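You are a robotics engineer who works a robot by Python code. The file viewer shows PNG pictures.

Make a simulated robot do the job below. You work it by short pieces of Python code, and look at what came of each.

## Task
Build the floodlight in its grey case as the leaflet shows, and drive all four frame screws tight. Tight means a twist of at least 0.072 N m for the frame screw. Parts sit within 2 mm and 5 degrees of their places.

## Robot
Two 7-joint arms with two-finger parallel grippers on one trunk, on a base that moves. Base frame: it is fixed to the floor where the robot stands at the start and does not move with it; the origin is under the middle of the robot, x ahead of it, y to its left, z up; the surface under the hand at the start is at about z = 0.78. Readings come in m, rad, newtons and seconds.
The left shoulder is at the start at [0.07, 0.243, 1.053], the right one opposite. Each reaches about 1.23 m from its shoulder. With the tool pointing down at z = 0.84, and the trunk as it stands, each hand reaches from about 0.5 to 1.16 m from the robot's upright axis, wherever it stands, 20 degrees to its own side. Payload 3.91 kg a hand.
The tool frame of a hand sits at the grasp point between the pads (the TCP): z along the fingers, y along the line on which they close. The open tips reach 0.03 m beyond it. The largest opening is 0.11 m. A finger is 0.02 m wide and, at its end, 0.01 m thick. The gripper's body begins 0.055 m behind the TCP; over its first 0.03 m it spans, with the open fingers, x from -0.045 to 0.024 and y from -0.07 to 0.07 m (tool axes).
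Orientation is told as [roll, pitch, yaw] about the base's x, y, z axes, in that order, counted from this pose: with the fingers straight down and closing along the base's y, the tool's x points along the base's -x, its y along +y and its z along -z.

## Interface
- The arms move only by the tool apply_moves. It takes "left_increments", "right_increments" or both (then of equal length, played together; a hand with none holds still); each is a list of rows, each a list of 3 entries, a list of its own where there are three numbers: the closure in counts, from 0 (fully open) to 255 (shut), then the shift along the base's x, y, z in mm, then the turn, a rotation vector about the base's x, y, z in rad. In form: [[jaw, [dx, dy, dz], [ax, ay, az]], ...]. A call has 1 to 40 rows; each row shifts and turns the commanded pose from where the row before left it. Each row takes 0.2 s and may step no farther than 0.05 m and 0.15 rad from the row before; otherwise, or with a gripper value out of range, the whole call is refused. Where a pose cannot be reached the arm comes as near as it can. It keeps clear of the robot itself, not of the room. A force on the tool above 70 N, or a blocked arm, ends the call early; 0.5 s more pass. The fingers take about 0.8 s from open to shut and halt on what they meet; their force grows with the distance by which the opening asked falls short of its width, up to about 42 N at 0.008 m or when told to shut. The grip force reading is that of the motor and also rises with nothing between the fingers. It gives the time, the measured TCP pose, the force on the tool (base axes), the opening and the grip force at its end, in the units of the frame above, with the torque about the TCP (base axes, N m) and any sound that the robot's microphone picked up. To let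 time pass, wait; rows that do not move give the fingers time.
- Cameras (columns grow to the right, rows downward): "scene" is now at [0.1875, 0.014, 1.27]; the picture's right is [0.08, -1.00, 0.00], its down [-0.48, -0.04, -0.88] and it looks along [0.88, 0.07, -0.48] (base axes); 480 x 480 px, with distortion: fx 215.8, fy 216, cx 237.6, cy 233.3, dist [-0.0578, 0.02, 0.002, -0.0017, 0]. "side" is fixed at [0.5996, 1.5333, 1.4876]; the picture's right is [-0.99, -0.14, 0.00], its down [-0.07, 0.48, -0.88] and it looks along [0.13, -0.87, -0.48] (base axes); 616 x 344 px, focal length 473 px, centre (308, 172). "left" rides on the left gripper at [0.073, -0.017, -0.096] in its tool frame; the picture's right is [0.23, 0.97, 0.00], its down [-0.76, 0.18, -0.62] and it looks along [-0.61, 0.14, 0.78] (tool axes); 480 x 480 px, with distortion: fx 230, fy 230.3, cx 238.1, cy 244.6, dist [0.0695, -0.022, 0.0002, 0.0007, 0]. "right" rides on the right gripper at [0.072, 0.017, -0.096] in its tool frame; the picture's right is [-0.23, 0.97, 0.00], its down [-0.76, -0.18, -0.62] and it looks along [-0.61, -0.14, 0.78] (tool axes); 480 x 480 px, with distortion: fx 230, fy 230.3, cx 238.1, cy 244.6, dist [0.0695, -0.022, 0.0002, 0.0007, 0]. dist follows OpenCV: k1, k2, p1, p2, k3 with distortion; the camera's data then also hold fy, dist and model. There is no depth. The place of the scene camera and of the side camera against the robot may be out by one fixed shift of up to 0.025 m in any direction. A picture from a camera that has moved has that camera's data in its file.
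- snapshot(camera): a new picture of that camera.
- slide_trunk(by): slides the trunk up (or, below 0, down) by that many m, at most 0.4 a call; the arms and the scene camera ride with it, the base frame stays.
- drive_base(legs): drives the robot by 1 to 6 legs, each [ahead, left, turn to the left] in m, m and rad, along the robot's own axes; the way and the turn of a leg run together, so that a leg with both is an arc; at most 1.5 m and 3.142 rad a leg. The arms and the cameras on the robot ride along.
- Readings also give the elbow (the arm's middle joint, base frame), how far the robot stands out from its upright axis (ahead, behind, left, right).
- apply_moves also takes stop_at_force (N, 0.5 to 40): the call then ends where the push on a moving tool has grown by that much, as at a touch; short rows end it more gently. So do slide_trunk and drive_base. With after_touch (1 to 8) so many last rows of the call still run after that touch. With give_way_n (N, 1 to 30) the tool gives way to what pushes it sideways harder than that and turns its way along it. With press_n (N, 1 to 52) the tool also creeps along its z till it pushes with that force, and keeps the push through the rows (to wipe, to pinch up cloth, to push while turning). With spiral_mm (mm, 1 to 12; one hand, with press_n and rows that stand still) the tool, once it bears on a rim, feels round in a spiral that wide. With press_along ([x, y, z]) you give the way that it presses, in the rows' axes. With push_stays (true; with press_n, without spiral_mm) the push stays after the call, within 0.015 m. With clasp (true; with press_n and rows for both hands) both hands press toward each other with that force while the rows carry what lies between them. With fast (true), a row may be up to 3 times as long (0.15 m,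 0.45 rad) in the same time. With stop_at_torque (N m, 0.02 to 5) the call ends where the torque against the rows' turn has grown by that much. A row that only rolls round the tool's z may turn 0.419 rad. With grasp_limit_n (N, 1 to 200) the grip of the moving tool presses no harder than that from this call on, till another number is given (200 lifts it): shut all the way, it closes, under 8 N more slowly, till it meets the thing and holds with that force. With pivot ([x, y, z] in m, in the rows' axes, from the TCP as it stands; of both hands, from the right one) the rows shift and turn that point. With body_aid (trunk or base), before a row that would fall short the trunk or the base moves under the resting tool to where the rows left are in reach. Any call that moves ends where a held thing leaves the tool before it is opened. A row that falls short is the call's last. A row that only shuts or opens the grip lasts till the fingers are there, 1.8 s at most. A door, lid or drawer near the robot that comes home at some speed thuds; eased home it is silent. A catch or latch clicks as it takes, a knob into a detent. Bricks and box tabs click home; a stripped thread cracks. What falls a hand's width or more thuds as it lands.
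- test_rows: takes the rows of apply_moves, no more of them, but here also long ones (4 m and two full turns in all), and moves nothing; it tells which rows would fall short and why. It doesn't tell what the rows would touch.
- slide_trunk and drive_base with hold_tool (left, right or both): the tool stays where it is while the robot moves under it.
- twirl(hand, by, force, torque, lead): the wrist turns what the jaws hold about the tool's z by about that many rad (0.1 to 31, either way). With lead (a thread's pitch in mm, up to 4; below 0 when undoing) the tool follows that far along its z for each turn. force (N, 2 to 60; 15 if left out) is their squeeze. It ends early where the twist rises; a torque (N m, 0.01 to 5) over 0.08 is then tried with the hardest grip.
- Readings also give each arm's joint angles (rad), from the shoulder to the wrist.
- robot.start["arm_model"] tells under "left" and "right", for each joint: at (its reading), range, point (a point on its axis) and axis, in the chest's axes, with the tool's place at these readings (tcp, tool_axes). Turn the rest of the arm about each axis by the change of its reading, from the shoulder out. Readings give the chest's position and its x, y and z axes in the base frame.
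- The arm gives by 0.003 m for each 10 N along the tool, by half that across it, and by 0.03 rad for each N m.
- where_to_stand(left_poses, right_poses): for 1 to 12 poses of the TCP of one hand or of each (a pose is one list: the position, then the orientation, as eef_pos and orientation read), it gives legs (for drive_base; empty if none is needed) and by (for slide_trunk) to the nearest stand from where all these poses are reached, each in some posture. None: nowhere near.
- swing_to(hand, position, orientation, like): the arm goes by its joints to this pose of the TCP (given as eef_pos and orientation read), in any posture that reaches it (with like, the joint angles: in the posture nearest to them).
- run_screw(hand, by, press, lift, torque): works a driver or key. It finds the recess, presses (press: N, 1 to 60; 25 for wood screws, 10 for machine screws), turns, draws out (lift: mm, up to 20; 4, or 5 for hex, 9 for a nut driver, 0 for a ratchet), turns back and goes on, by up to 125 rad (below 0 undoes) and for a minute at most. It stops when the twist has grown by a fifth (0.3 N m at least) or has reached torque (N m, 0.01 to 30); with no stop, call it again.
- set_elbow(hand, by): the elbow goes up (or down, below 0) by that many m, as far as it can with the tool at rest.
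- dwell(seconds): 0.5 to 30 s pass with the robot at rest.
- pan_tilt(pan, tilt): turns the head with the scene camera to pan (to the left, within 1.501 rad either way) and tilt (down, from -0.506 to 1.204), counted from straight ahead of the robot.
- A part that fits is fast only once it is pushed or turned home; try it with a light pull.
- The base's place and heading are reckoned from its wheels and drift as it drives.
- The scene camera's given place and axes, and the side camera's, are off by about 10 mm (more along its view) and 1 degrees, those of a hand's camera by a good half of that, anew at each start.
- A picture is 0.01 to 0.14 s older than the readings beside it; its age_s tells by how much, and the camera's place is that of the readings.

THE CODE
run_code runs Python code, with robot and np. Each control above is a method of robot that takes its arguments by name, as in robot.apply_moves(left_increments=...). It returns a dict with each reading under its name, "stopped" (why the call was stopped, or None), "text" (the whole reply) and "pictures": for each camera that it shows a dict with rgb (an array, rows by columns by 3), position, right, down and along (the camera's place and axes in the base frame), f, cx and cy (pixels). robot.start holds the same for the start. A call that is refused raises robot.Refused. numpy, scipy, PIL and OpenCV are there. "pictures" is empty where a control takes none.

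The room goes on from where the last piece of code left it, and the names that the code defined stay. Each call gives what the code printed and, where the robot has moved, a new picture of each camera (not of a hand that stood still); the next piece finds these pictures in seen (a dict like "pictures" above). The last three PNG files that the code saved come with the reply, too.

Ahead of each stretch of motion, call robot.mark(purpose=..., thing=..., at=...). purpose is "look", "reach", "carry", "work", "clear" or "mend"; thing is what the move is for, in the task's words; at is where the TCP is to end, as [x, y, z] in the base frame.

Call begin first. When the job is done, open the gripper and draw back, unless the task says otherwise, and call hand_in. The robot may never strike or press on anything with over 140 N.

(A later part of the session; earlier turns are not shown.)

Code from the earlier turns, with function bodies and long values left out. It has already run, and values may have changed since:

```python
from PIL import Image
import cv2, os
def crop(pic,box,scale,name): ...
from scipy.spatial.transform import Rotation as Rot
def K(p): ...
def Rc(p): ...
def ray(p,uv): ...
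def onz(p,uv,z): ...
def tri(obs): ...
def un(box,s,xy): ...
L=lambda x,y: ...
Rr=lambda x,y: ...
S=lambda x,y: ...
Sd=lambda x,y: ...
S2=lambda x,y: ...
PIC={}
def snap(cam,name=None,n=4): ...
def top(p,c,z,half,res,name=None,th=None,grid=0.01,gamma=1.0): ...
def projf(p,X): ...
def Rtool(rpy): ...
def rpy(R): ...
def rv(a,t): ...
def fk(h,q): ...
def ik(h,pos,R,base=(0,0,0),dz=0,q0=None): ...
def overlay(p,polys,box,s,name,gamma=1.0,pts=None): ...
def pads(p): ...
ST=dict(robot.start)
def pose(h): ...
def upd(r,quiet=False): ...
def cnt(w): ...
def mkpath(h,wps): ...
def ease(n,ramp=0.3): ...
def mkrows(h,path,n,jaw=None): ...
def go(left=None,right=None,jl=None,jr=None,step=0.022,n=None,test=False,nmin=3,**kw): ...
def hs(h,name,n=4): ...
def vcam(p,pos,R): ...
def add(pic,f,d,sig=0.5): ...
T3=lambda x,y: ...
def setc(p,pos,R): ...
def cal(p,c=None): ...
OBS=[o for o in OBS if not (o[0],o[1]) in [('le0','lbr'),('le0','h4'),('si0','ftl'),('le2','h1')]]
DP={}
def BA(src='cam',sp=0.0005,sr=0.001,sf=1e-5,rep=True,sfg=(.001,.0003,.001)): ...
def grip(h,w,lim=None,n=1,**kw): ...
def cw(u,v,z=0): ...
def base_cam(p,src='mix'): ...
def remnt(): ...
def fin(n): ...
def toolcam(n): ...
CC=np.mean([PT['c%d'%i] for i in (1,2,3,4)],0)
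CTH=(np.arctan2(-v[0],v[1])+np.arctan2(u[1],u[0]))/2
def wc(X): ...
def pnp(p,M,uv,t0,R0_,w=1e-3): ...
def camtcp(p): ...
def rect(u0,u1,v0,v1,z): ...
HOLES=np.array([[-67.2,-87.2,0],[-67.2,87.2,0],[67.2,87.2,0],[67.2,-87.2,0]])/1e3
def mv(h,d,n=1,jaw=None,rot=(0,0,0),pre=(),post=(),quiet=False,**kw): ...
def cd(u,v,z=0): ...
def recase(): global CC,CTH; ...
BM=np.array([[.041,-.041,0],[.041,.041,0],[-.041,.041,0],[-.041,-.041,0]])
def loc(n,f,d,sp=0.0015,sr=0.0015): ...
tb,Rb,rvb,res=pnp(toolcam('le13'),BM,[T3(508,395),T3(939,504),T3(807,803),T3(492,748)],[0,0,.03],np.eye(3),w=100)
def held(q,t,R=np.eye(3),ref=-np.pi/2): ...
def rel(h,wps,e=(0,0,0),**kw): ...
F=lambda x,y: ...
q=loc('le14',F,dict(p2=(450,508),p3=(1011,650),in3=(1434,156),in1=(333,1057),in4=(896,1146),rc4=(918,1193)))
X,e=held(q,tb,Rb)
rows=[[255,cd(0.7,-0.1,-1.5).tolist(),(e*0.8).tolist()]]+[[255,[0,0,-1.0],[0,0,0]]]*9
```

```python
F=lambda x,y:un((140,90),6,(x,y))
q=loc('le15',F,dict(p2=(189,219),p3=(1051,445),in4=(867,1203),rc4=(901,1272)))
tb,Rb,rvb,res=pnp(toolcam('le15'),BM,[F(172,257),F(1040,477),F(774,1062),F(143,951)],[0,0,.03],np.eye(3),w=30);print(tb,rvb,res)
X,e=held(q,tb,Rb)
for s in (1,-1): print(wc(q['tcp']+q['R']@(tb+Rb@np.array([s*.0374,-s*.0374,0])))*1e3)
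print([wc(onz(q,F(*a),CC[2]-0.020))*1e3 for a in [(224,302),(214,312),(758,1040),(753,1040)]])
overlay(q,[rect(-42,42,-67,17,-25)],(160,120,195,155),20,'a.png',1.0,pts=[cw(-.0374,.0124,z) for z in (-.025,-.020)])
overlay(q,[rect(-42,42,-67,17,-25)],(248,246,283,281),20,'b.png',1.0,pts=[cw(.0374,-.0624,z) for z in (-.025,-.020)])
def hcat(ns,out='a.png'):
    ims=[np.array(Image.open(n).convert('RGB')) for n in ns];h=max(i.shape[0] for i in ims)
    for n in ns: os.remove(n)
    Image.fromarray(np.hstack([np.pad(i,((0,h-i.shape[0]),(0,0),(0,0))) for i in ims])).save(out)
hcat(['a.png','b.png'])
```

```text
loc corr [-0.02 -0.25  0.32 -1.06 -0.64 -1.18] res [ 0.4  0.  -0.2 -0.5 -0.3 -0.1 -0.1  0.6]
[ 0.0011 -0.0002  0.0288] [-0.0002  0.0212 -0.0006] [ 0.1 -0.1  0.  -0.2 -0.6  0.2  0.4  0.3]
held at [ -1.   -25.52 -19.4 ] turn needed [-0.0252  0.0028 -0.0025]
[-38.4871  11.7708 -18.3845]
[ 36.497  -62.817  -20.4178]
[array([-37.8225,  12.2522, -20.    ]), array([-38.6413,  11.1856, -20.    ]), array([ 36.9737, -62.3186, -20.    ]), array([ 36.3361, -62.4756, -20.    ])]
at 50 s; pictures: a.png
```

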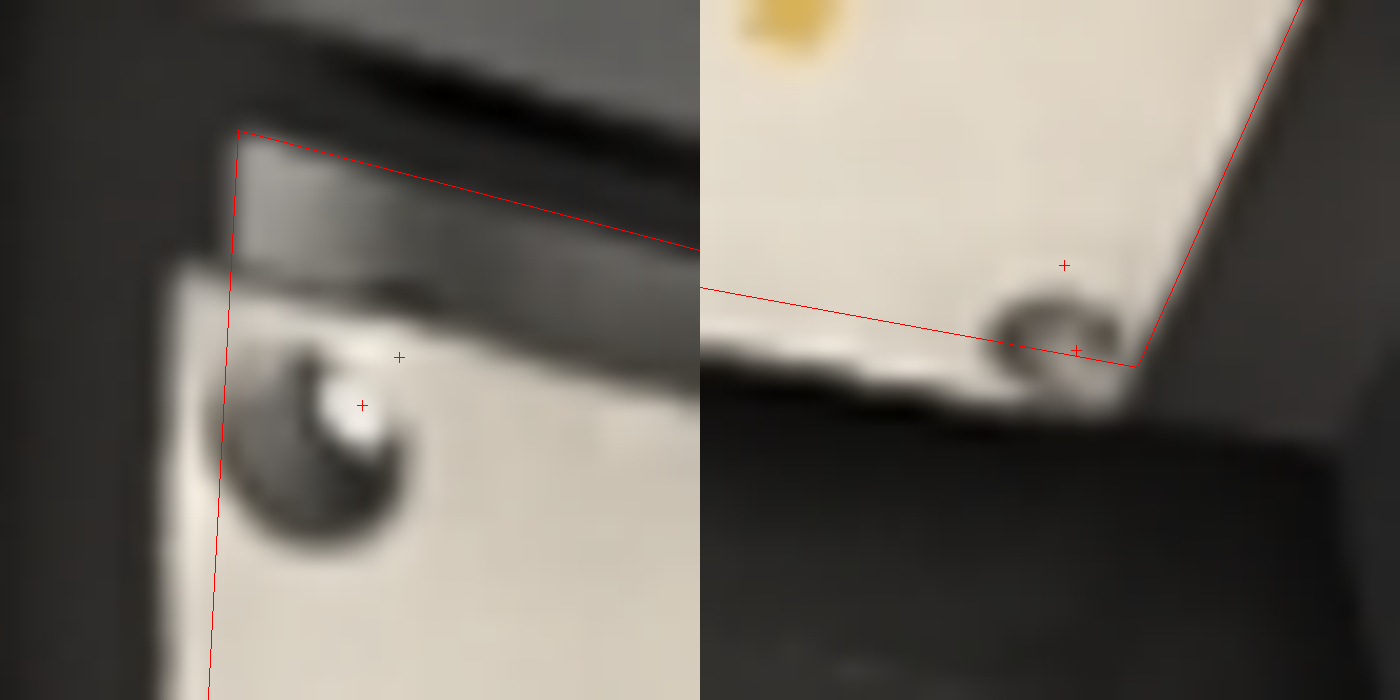

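```python
mv('left',cd(1.0,0.55,0),post=[[0,0,0]])
hs('left','le16');print(wc(pose('left')[0])*1e3)
q=fin('le16')
overlay(q,[],(160,120,195,155),20,'a.png',1.0)
overlay(q,[],(248,246,283,281),20,'b.png',1.0);hcat(['a.png','b.png'])
```

```text
time: 50.9 | left_eef_pos: [0.6469, 0.4215, 0.8383] | left_orientation: [-0.004, 0.005, -1.754] | left_ft_force: [-0.5, 0.9, 0.4] | left_ft_torque: [0.02, -0.02, 0.04] | left_width: 0.0814 | left_grasp_force: 9.8 | right_eef_pos: [0.6784, -0.5003, 1.0014] | right_orientation: [0.002, 0.001, -0.303] | right_ft_force: [0.5, -0.1, -0.2] | right_ft_torque: [-0.05, 0.01, -0.02] | right_width: 0.1103 | right_grasp_force: 0.1
[  0.2874 -27.3236   8.1141]
at 51 s; pictures: scene, side, a.png
```

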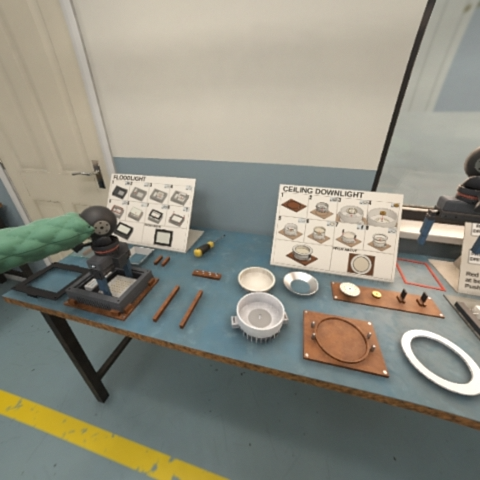

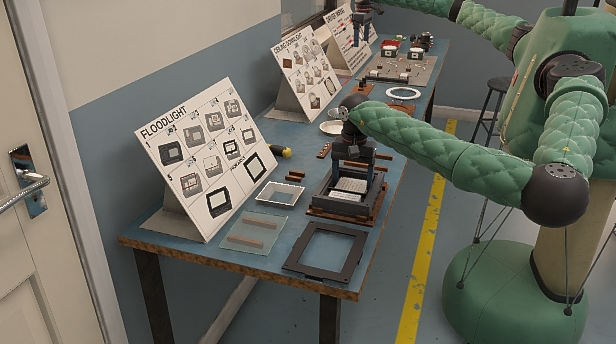

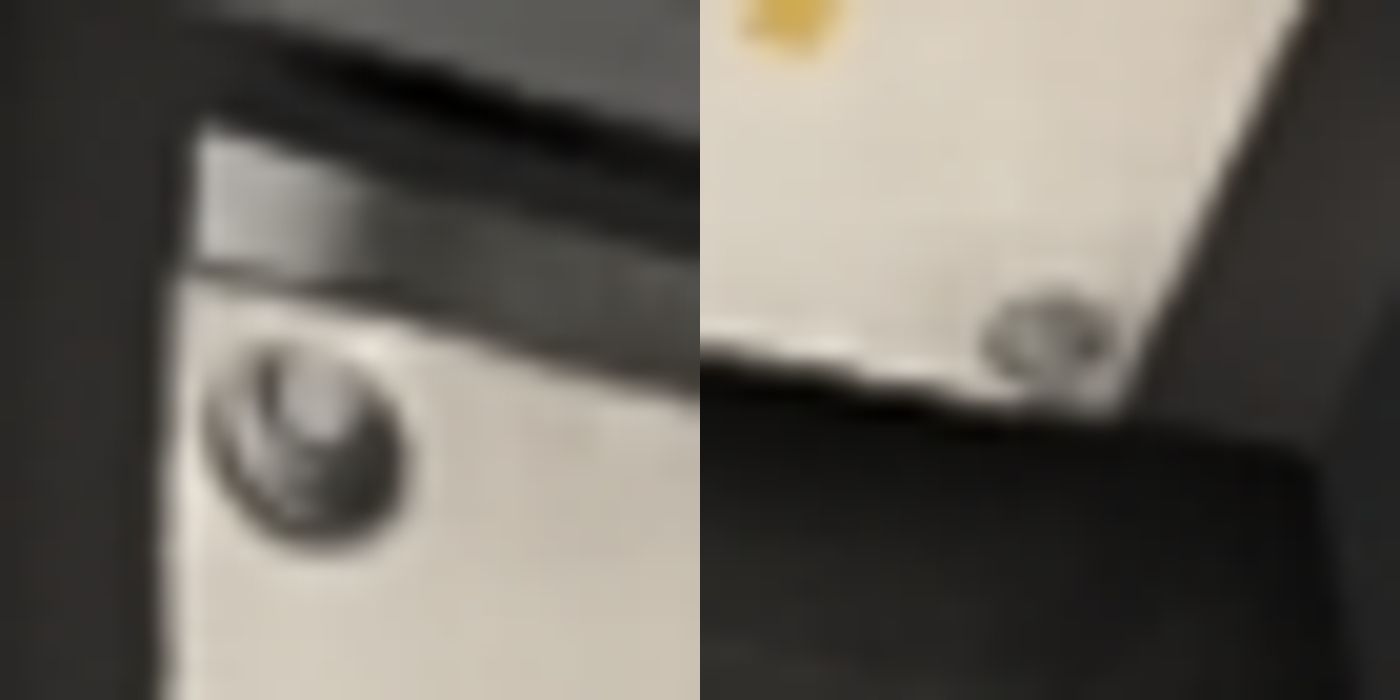

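```python
r=mv('left',[0,0,-4.5],n=6,pre=[cd(0,0.55,0)],post=[[0,0,0]]*2,stop_at_force=3)
hs('left','le17');print(wc(pose('left')[0])*1e3)
overlay(fin('le17'),[],(140,90,360,300),6,'a.png',1.0)
```

```text
time: 52.6 | left_eef_pos: [0.6475, 0.4231, 0.8367] | left_orientation: [-0.002, 0.003, -1.754] | left_ft_force: [0.2, 0.0, -0.2] | left_ft_torque: [-0.04, -0.03, 0.01] | left_width: 0.0814 | left_grasp_force: 10.2 | right_eef_pos: [0.6785, -0.5003, 1.0013] | right_orientation: [0.002, 0.001, -0.303] | right_ft_force: [0.2, 0.4, 0.0] | right_ft_torque: [0.01, 0.01, 0.0] | right_width: 0.1103 | right_grasp_force: 0.0 | stopped in row 6 (left hand): the force on the tool changed by as much as was asked; the commanded pose now lies on the row's line, as far along as the tool got
[  0.5801 -25.64     6.5141]
at 53 s; pictures: scene, side, a.png
```

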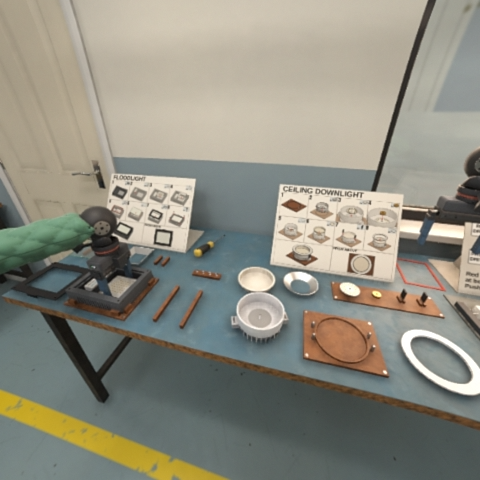

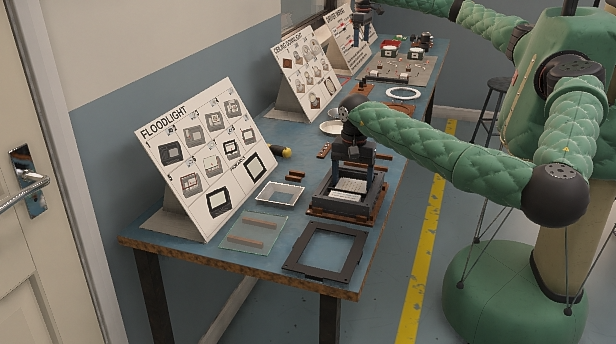

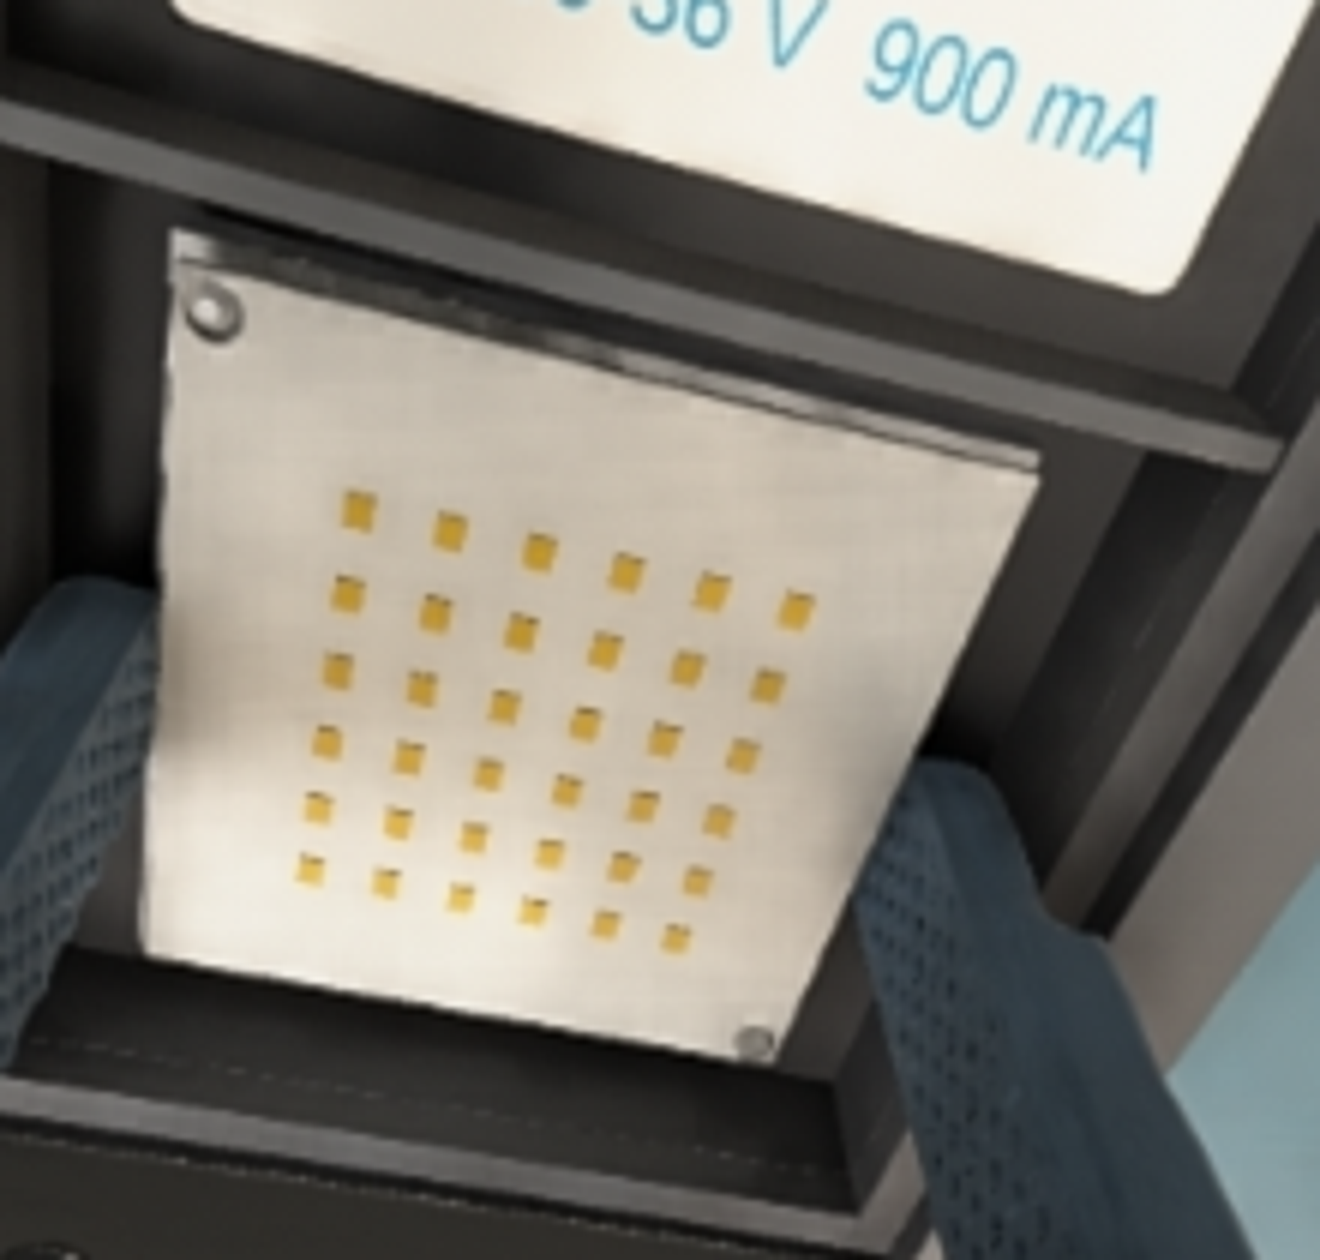

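```python
q=loc('le17',F,dict(p2=(169,226),p3=(1043,455),in4=(858,1218)))
tb,Rb,rvb,res=pnp(toolcam('le17'),BM,[F(172,256),F(1040,476),F(774,1065),F(142,953)],[0,0,.03],np.eye(3),w=30);print(tb,rvb,res)
X,e=held(q,tb,Rb)
r=mv('left',cd(-0.3,0,-1.8),n=3,post=[[0,0,0]]*2)
hs('left','le18');print(wc(pose('left')[0])*1e3)
overlay(fin('le18'),[],(140,90,360,300),6,'a.png',1.0)
```

```text
loc corr [-0.11 -0.46 -0.01 -0.32 -0.1  -0.05] res [ 0.1  0.1 -0.  -0.3 -0.2  0.2]
[ 0.0012 -0.0002  0.0286] [-0.0013  0.015  -0.0006] [ 0.  -0.1  0.  -0.2 -0.5  0.2  0.4  0.2]
held at [  0.28 -25.05 -21.87] turn needed [-0.0175  0.003  -0.0034]
time: 53.6 | left_eef_pos: [0.6477, 0.4226, 0.8353] | left_orientation: [-0.002, 0.003, -1.756] | left_ft_force: [-0.3, -1.0, 2.3] | left_mean force: [0.42, -1.03, 1.1] | left_ft_torque: [-0.08, 0.0, -0.05] | left_width: 0.0814 | left_grasp_force: 10.1 | right_eef_pos: [0.6784, -0.5005, 1.0013] | right_orientation: [0.002, 0.001, -0.303] | right_ft_force: [-0.1, -0.5, 0.1] | right_mean force: [-0.26, -0.43, -0.18] | right_ft_torque: [-0.01, -0.02, 0.01] | right_width: 0.1103 | right_grasp_force: 0.0
[  0.8694 -26.0942   5.1141]
at 54 s; pictures: scene, side, a.png
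```

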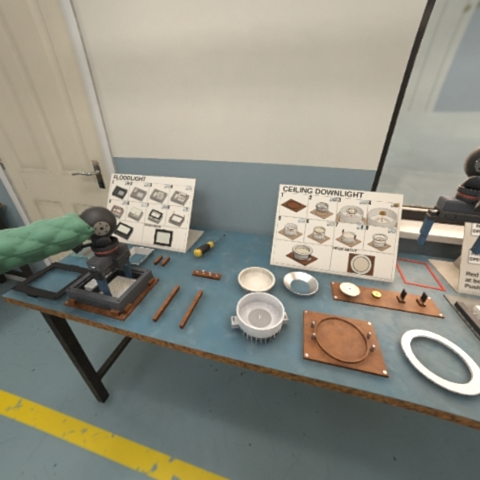

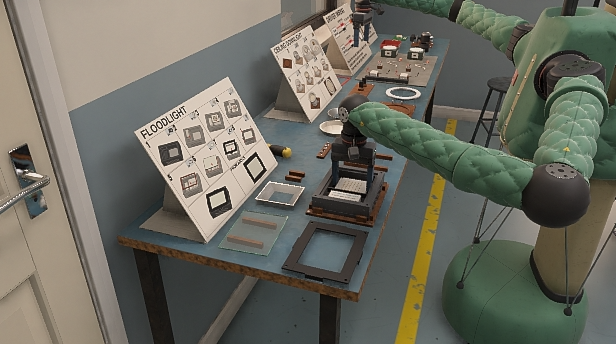

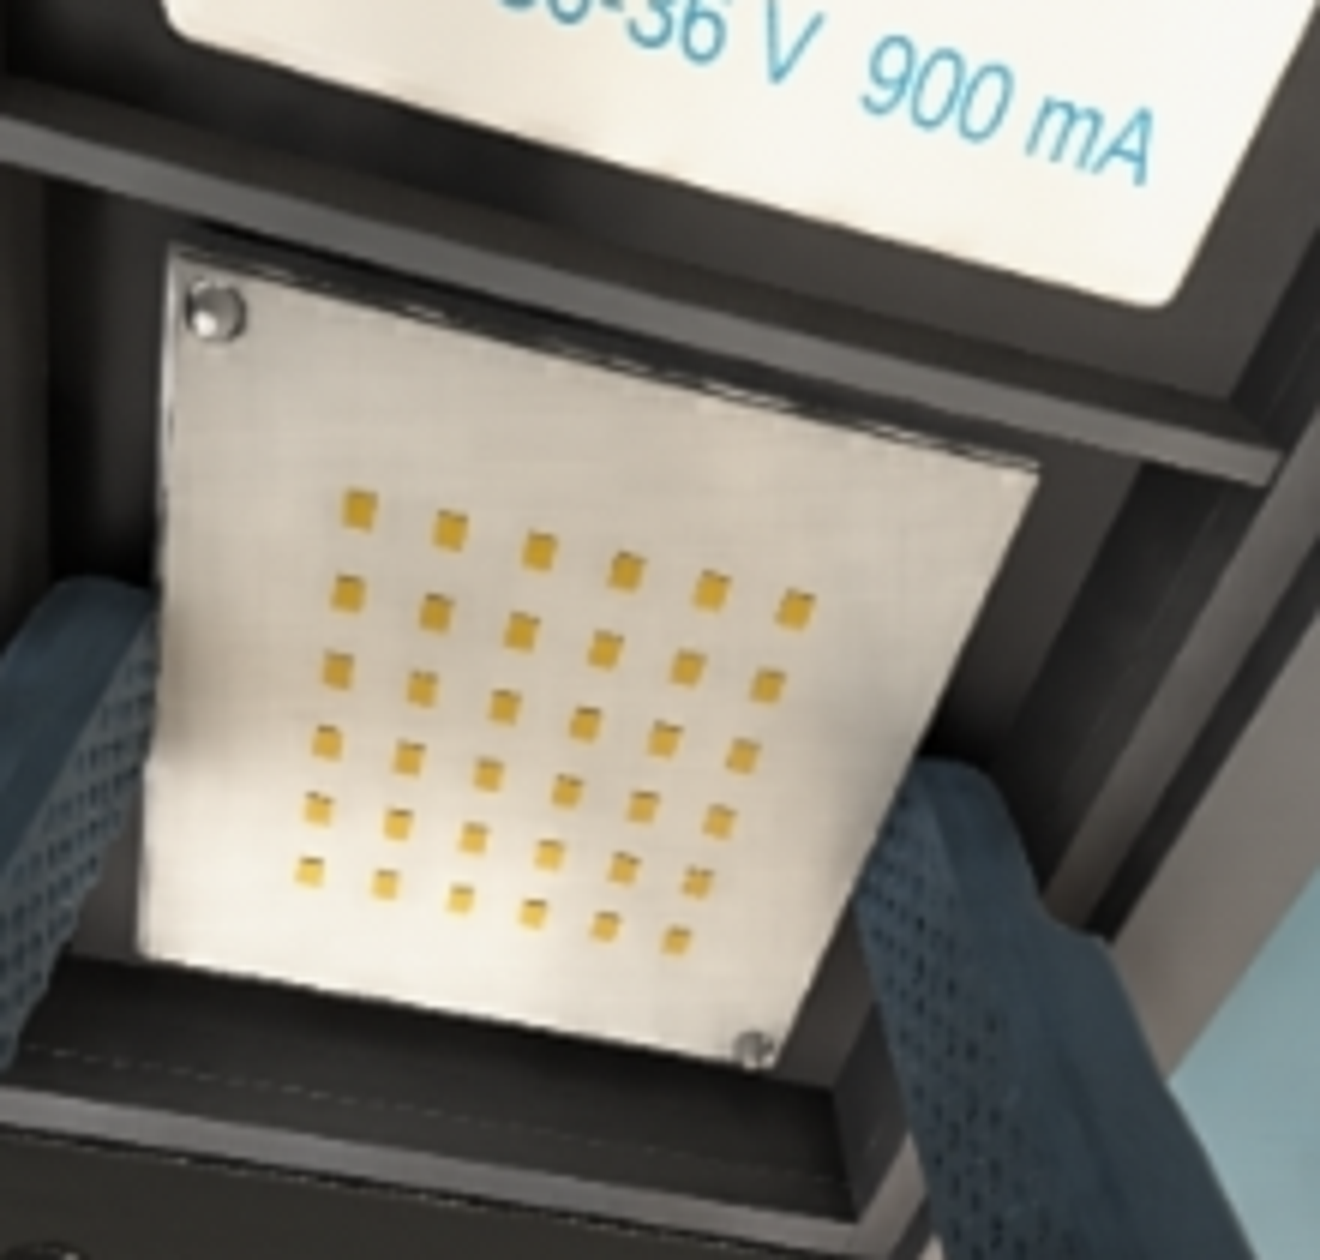

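```python
robot.mark(purpose="clear",thing="LED board",at=cw(0,-0.026,0.06).tolist())
grip('left',0.085)
p0=pose('left')[0]
go(left=[(p0+cd(-0.3,0,32)/1e3,None),(cw(0.015,-0.02,0.072),[0,0,CTH-1.45])])
hs('left','le19')
robot.mark(purpose="reach",thing="reflector",at=cw(0.1794,0.0527,-0.008).tolist())
go(left=[(cw(0.11,0.02,0.068),[0,0,CTH-0.5]),(cw(0.1794,0.0527,0.022),[0,0,CTH+0.023])],jl=cnt(0.108))
hs('left','le20')
crop(PIC['le19'],(0,0,480,330),3,'a.png');crop(PIC['le20'],(0,0,480,330),3,'b.png')
```

```text
time: 54.3 | left_eef_pos: [0.6475, 0.4225, 0.8349] | left_orientation: [-0.002, 0.003, -1.756] | left_ft_force: [0.0, 0.4, 0.2] | left_mean force: [0.01, -0.18, 0.45] | left_ft_torque: [-0.02, -0.01, 0.02] | left_width: 0.0856 | left_grasp_force: 0.0 | right_eef_pos: [0.6785, -0.5002, 1.0014] | right_orientation: [0.002, 0.001, -0.303] | right_ft_force: [0.1, 0.4, -0.7] | right_mean force: [0.01, 0.1, 0.19] | right_ft_torque: [0.01, 0.04, 0.02] | right_width: 0.1103 | right_grasp_force: 0.2
time: 55.5 | left_eef_pos: [0.6625, 0.4267, 0.9014] | left_orientation: [-0.003, 0.0, -1.641] | left_ft_force: [0.2, 0.0, -0.8] | left_ft_torque: [0.0, 0.02, 0.02] | left_width: 0.0856 | left_grasp_force: 0.0 | right_eef_pos: [0.6785, -0.5002, 1.0013] | right_orientation: [0.002, 0.001, -0.303] | right_ft_force: [-0.3, 0.0, 0.0] | right_ft_torque: [-0.01, -0.02, 0.01] | right_width: 0.1103 | right_grasp_force: 0.0
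time: 59.4 | left_eef_pos: [0.8398, 0.4676, 0.854] | left_orientation: [0.005, 0.003, -0.16] | left_ft_force: [0.9, -0.8, -0.2] | left_ft_torque: [-0.02, 0.0, 0.0] | left_width: 0.1074 | left_grasp_force: 0.1 | right_eef_pos: [0.6784, -0.5005, 1.0013] | right_orientation: [0.002, 0.001, -0.303] | right_ft_force: [0.5, -0.3, 0.1] | right_ft_torque: [0.02, -0.04, -0.02] | right_width: 0.1103 | right_grasp_force: 0.1
at 59 s; pictures: scene, left, side, a.png, b.png
```

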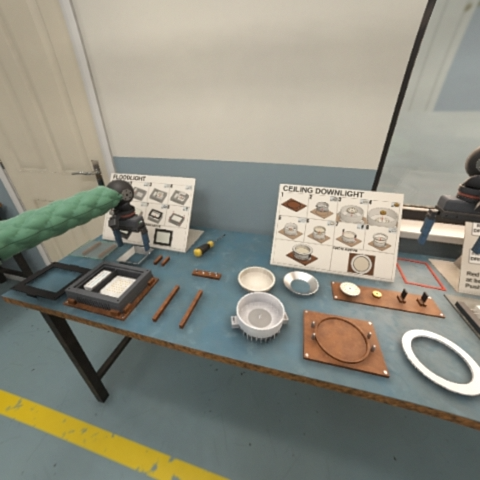

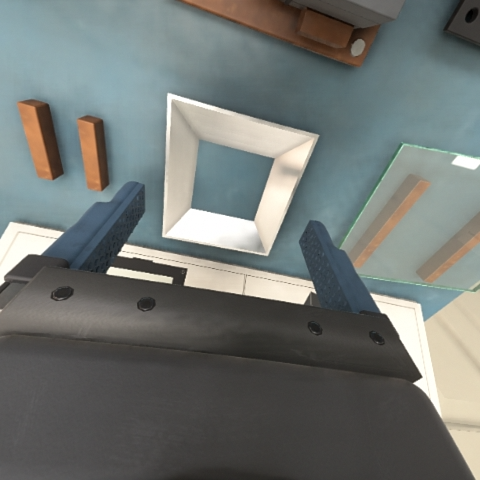

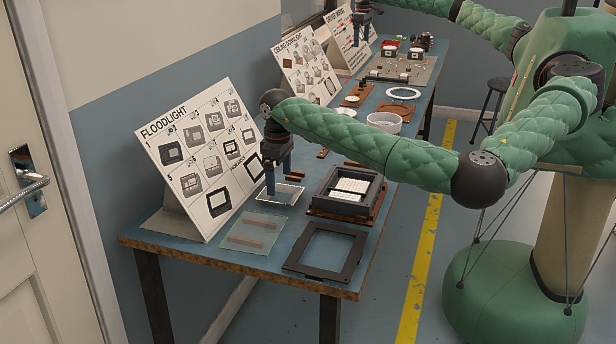

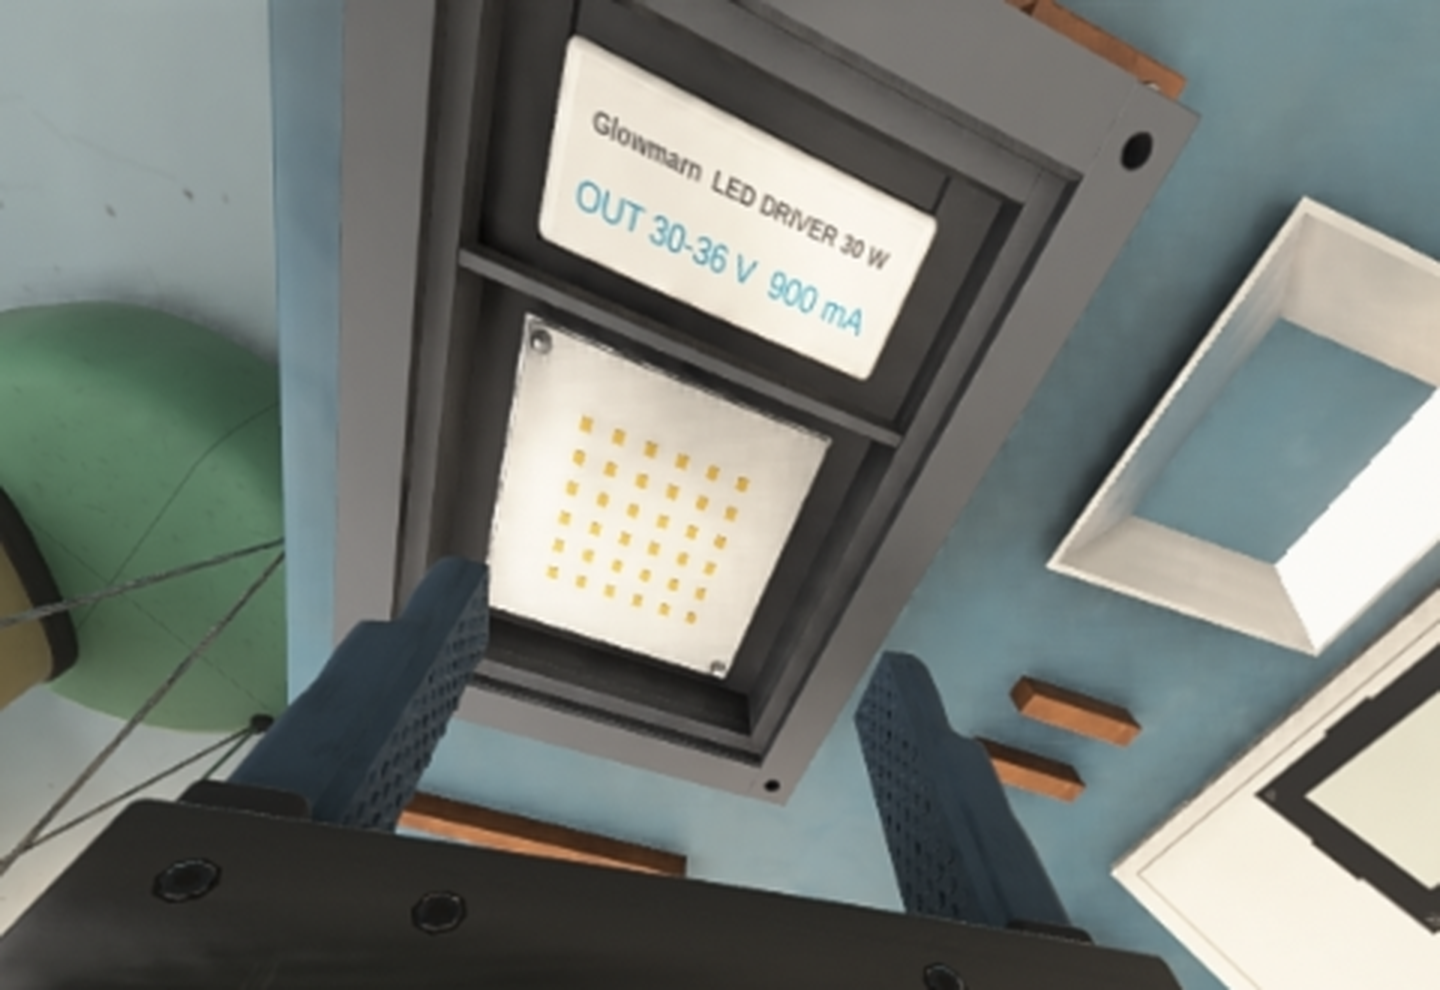

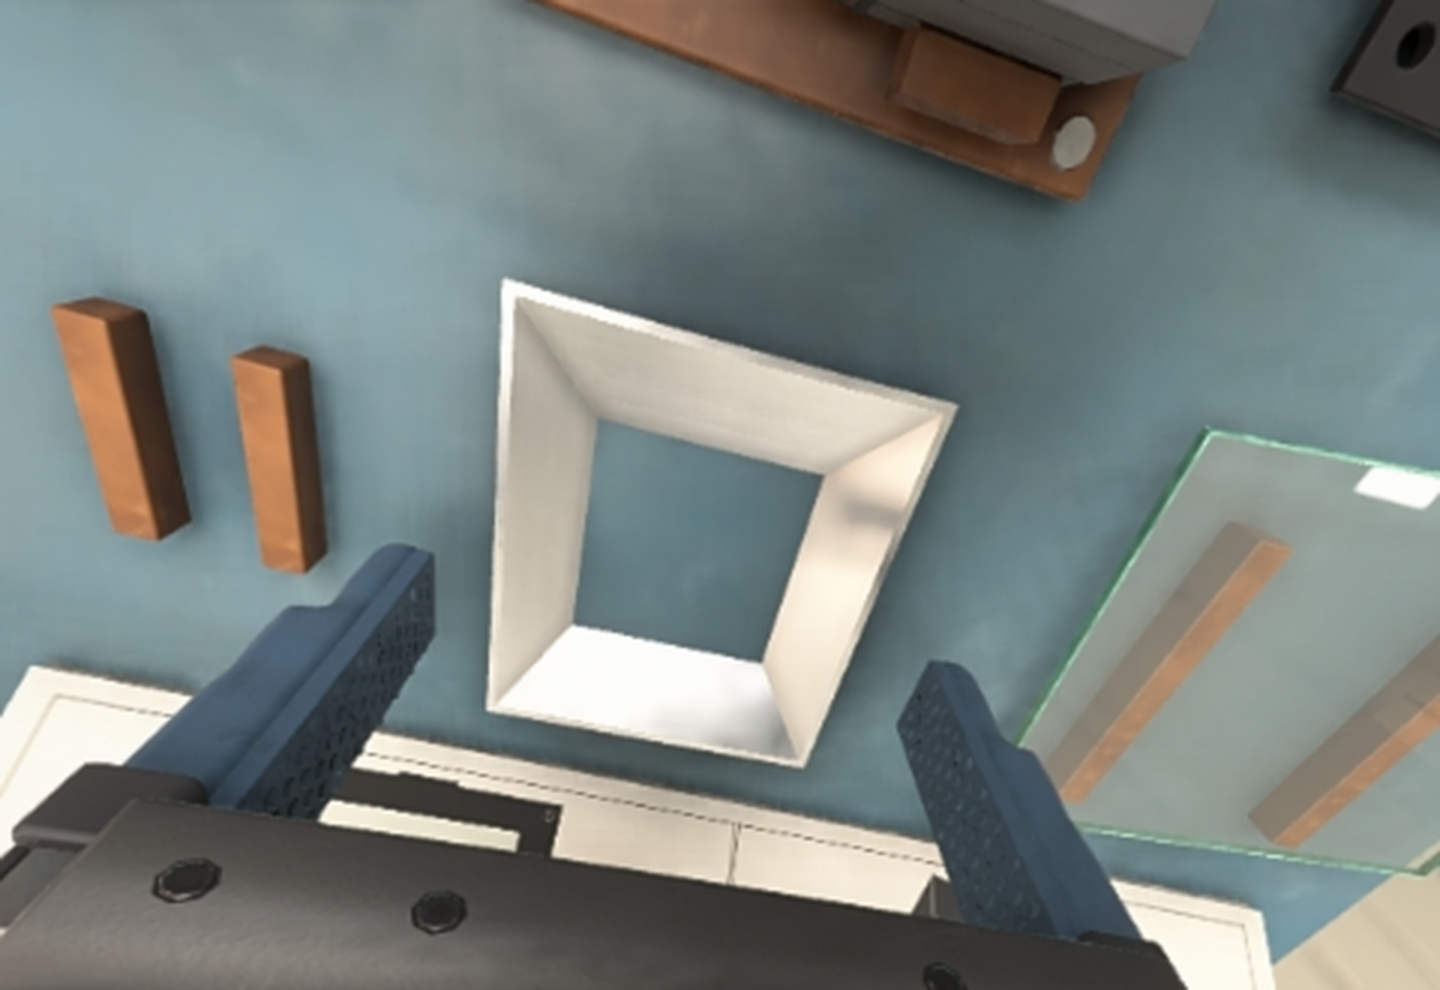

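```python
add('le13',T3,dict(c3=(1186,62),c4=(842,778),in3=(1063,141),p2=(557,332),p3=(875,417),r1=(1115,519),r2=(1373,87),ri1=(1206,455),ri4=(1374,489),lbr=(1213,836),fbr=(1372,738)))
add('le19',T3,dict(c3=(1136,151),c4=(771,786),in3=(1023,205),in4=(750,736),r1=(1046,567),r2=(1304,196),r4=(1316,657),ri1=(1132,516),ri2=(1282,317),ri4=(1276,567),lbr=(1111,874),fbr=(1253,795)))
add('le20',T3,dict(j3=(1074,142),f4=(1414,45),r1=(503,278),r2=(959,405),r3=(805,768),r4=(486,711),ri1=(598,418),ri2=(824,475),ri3=(762,664),ri4=(573,625),lbr=(31,664),fbl=(562,804),g1=(1209,431),g3=(1429,877)))
OBS=[o for o in OBS if not (o[1]=='rc3' or (o[0]=='le0' and o[1].startswith('ri')))]
import time;t=time.time();PT=BA('mix',sp=0.0006);print(time.time()-t);recase()
for k in PT:
    if k[0] in 'crgjp' or k[:2] in ('in','f1','f2','f4'): print(k,(wc(PT[k])*1000).round(1))
```

```text
le0 rms 0.33 [-0.0131  0.7022 -0.7817 -0.709  -0.4874  0.2325] []
le1 rms 0.23 [-0.0583  0.08   -0.5979  0.4629 -0.049   0.0976] []
le10 rms 0.15 [-0.1384 -0.6752 -0.7242  0.2524 -0.2403  0.1465] []
le11 rms 0.19 [0.4374 0.1783 1.0779 0.0146 0.2173 0.4354] []
le13 rms 0.21 [-0.3641  0.0566 -0.5029 -0.7719  0.4903 -0.0395] []
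le19 rms 0.17 [ 0.2339  0.1665 -0.0094  0.0853  0.9046 -0.1511] []
le2 rms 0.24 [-0.5513 -0.0194 -0.5034  0.0207 -0.4707 -1.3261] []
le20 rms 0.3 [ 0.0538 -0.2708  0.4156  0.2261  0.154  -0.0724] [('ri3', array([-0.1, -1. ]))]
le3 rms 0.18 [ 0.372  -0.5911 -0.1061  0.1936  0.3905 -0.0971] []
le4 rms 0.15 [-0.1838 -0.4014  0.117   0.2032  0.1132  0.2442] []
le6 rms 0.31 [ 0.3163  0.2534  0.034  -0.6781 -0.0649  0.2776] [('ri2', array([-1.4, -0.2]))]
le7 rms 0.12 [ 0.1288  0.2473  0.3649 -0.1135 -0.0489  0.0093] []
le8 rms 0.24 [ 0.7083 -0.3074  0.7436  0.2711 -0.4157 -0.0062] []
le9 rms 0.27 [-0.0961  0.2791  0.1234  0.5459 -0.0638  0.09  ] []
ri0 rms 0.24 [ 0.0268 -0.0669 -0.2913  0.1189 -0.0134  0.1101] []
si0 rms 0.26 [-0.0013  0.0195  0.0073  0.0015 -0.0031 -0.002 ] []
left fing [-0.   0.2 -0.  -0.1 -0.2  0.3 -0.  -0.3]
right fing [-0.1 -0.4  0.3  0.5 -0.  -0.1 -0.2  0. ]
mix 0.0006 cost 166.06557935352407 [ 0.0063  0.0009 -0.0119  0.0041  0.0048 -0.0044] [0.0019 0.0012 0.0054 0.007  0.0005 0.0008] fg,df [-0.0006  0.0006 -0.001  -0.      0.     -0.    ] 
 sd [0.0002 0.0006 0.0007 0.0013 0.001  0.0009 0.0005 0.0007 0.0008 0.0026 0.0028 0.0018] [0.0001 0.0002 0.0009 0.     0.     0.    ]
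7.136774301528931
[0.6517 0.4484 0.8303] -10.69132789090047
r4 [233.4   5.7 -34.7]
ri4 [208.5  24.5 -50.6]
c1 [-67.1 -87.4  -0.6]
c2 [-66.8  87.2   0.3]
c3 [67.1 87.3  0.6]
c4 [ 66.8 -87.1  -0.3]
f1 [-78.4 148.8 -39.2]
f2 [-78.1 323.6 -39.2]
f4 [ 55.7 149.3 -39.9]
g1 [116.4 153.4 -32.9]
g4 [234.  163.9 -34.2]
g3 [221.4 320.6 -32.6]
r1 [127.1   3.1 -35.2]
r2 [124.5  99.6 -35.2]
r3 [230.5 102.2 -34.3]
j2 [-80.8 101.1 -42. ]
j3 [ 80.9 101.4 -41.7]
rc2 [-59.9  80.4  -0.7]
rc4 [ 60.5 -80.4  -1.6]
rc1 [-59.6 -80.2   1.2]
in2 [-53.8  73.7  -6.3]
in3 [53.6 74.1 -5. ]
in4 [ 54.4 -74.9  -7.9]
in1 [-53.7 -73.1  -5.8]
ri2 [149.9  80.7 -49.9]
ri3 [206.2  81.7 -50.8]
ri1 [151.2  23.2 -50.1]
p1 [-41.9 -66.7 -25.5]
p4 [ 42.2 -67.5 -24.6]
p2 [-41.9  17.1 -24.3]
p3 [ 41.2  17.5 -21. ]
at 59 s; pictures: none, as the robot has not moved
```

```python
q=fin('le20');t_,R_=camtcp(cal(base_cam(PIC['le20']),DP['le20']))
d=(cw(0.1789,0.05265,-0.0082)-t_)*1e3;e=Rot.from_matrix(Rtool([0,0,CTH+0.0253])@R_.T).as_rotvec();print(d,e)
rel('left',[d],e,n=5)
hs('left','le21')
overlay(fin('le21'),[np.array([PT[k] for k in ('r1','r2','r3','r4','r1')])],(80,60,400,320),4,'a.png')
```

```text
[ -2.0764  -0.2938 -31.7261] [-0.0066 -0.0031 -0.0004]
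time: 60.7 | left_eef_pos: [0.8357, 0.4673, 0.8203] | left_orientation: [0.0, -0.005, -0.162] | left_ft_force: [-0.1, 0.7, 0.1] | left_ft_torque: [0.03, 0.01, 0.02] | left_width: 0.1074 | left_grasp_force: 0.1 | right_eef_pos: [0.6784, -0.5004, 1.0013] | right_orientation: [0.003, 0.001, -0.303] | right_ft_force: [0.3, -0.2, -0.2] | right_ft_torque: [0.0, -0.01, 0.0] | right_width: 0.1103 | right_grasp_force: 0.0
at 61 s; pictures: scene, left, side, a.png
```

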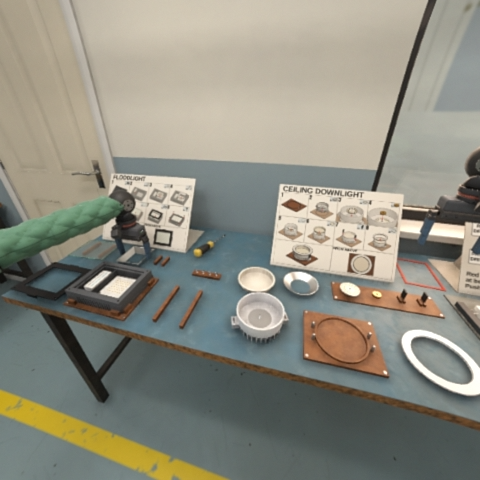

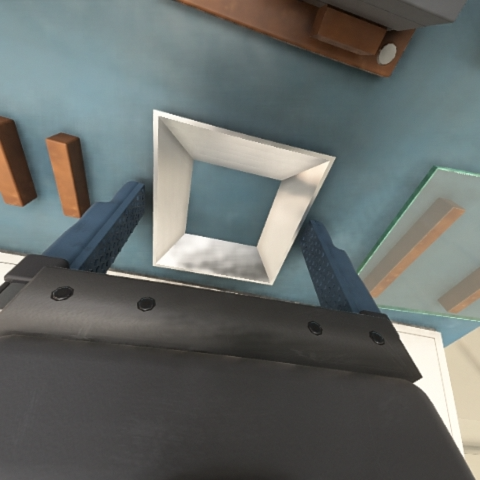

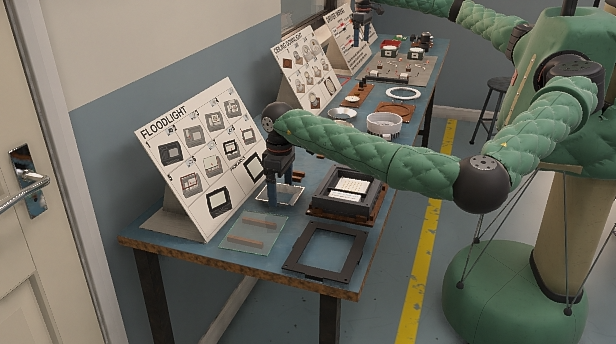

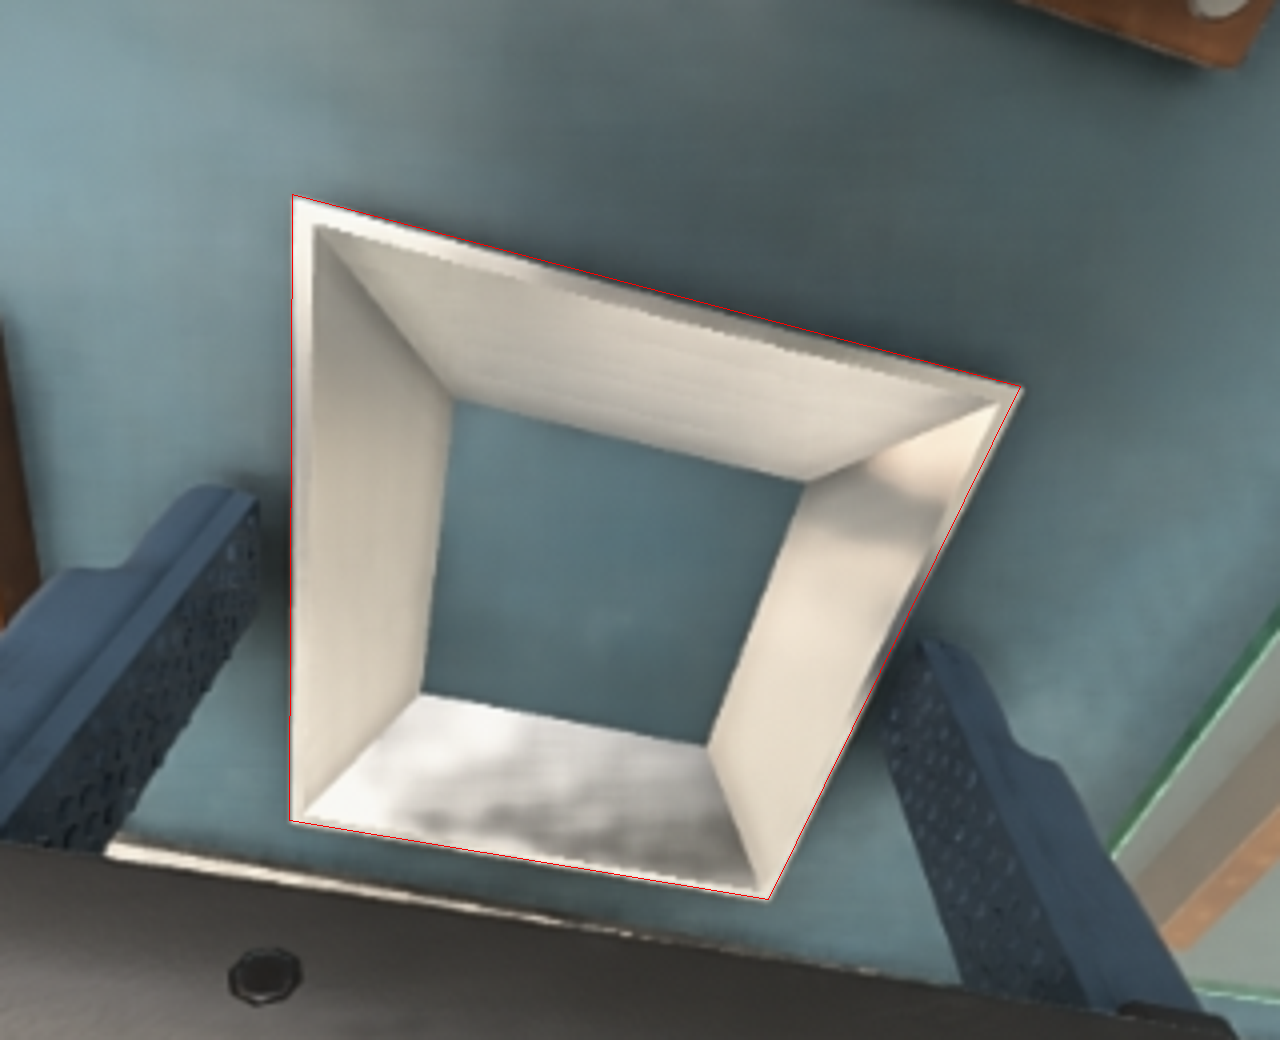

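```python
F=lambda x,y:un((80,60),4,(x,y))
RM=np.array([[.0531,-.0482,0],[.0531,.0482,0],[-.0531,.0482,0],[-.0531,-.0482,0]])
t_,R_,rv_,res=pnp(toolcam('le21'),RM,[F(293,195),F(1026,390),F(770,902),F(290,823)],[0,0,.03],np.eye(3),w=100);print(t_,rv_,res)
dz=float(np.clip((0.0272-t_[2])*1e3,0,2))
mv('left',[0,0,dz],jaw=cnt(0.102))
grip('left',255,lim=9)
hs('left','le22')
if 0.092<ST['left_width']<0.099:
    robot.mark(purpose="carry",thing="reflector",at=cw(0,-0.025,0.03).tolist())
    p0=pose('left')[0]
    go(left=[(p0+cd(-8,-2,45)/1e3,None),(cw(0.13,0.035,0.078),None),(cw(0.02,-0.018,0.072),[0,0,CTH]),(cw(0,-0.025,0.046),None)])
    hs('left','le23');print(wc(pose('left')[0])*1e3)
    overlay(fin('le23'),[],(0,0,480,330),3,'a.png',0.7)
```

```text
[-0.0011  0.0003  0.0243] [-0.0001  0.0018  0.0004] [ 0.1 -0.  -0.1 -0.1 -0.   0.1 -0.   0.1]
time: 61.5 | left_eef_pos: [0.8363, 0.4666, 0.8236] | left_orientation: [0.0, -0.003, -0.162] | left_ft_force: [0.5, 0.4, -0.6] | left_ft_torque: [0.02, 0.0, 0.0] | left_width: 0.1012 | left_grasp_force: 0.0 | right_eef_pos: [0.6784, -0.5005, 1.0013] | right_orientation: [0.002, 0.001, -0.303] | right_ft_force: [-0.3, 0.1, 0.3] | right_ft_torque: [-0.03, -0.02, 0.03] | right_width: 0.1103 | right_grasp_force: 0.1
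time: 62.3 | left_eef_pos: [0.8361, 0.4665, 0.8237] | left_orientation: [0.006, 0.002, -0.162] | left_ft_force: [0.3, 0.9, -0.1] | left_mean force: [-0.04, 0.02, -0.1] | left_ft_torque: [0.0, -0.01, 0.03] | left_width: 0.0952 | left_grasp_force: 10.7 | right_eef_pos: [0.6785, -0.5005, 1.0013] | right_orientation: [0.002, 0.001, -0.303] | right_ft_force: [0.0, -0.6, 0.0] | right_mean force: [0.11, -0.31, -0.38] | right_ft_torque: [-0.03, 0.0, 0.04] | right_width: 0.1103 | right_grasp_force: 0.0
time: 65.1 | left_eef_pos: [0.647, 0.4227, 0.8735] | left_orientation: [-0.003, -0.004, -0.177] | left_ft_force: [-0.3, 0.6, -0.5] | left_ft_torque: [-0.02, 0.01, -0.01] | left_width: 0.0952 | left_grasp_force: 10.5 | right_eef_pos: [0.6785, -0.5002, 1.0014] | right_orientation: [0.002, 0.001, -0.303] | right_ft_force: [-0.4, 0.5, -0.8] | right_ft_torque: [0.03, -0.01, 0.05] | right_width: 0.1103 | right_grasp_force: 0.0
[  0.1561 -26.1301  43.2461]
at 65 s; pictures: scene, left, side, a.png
```

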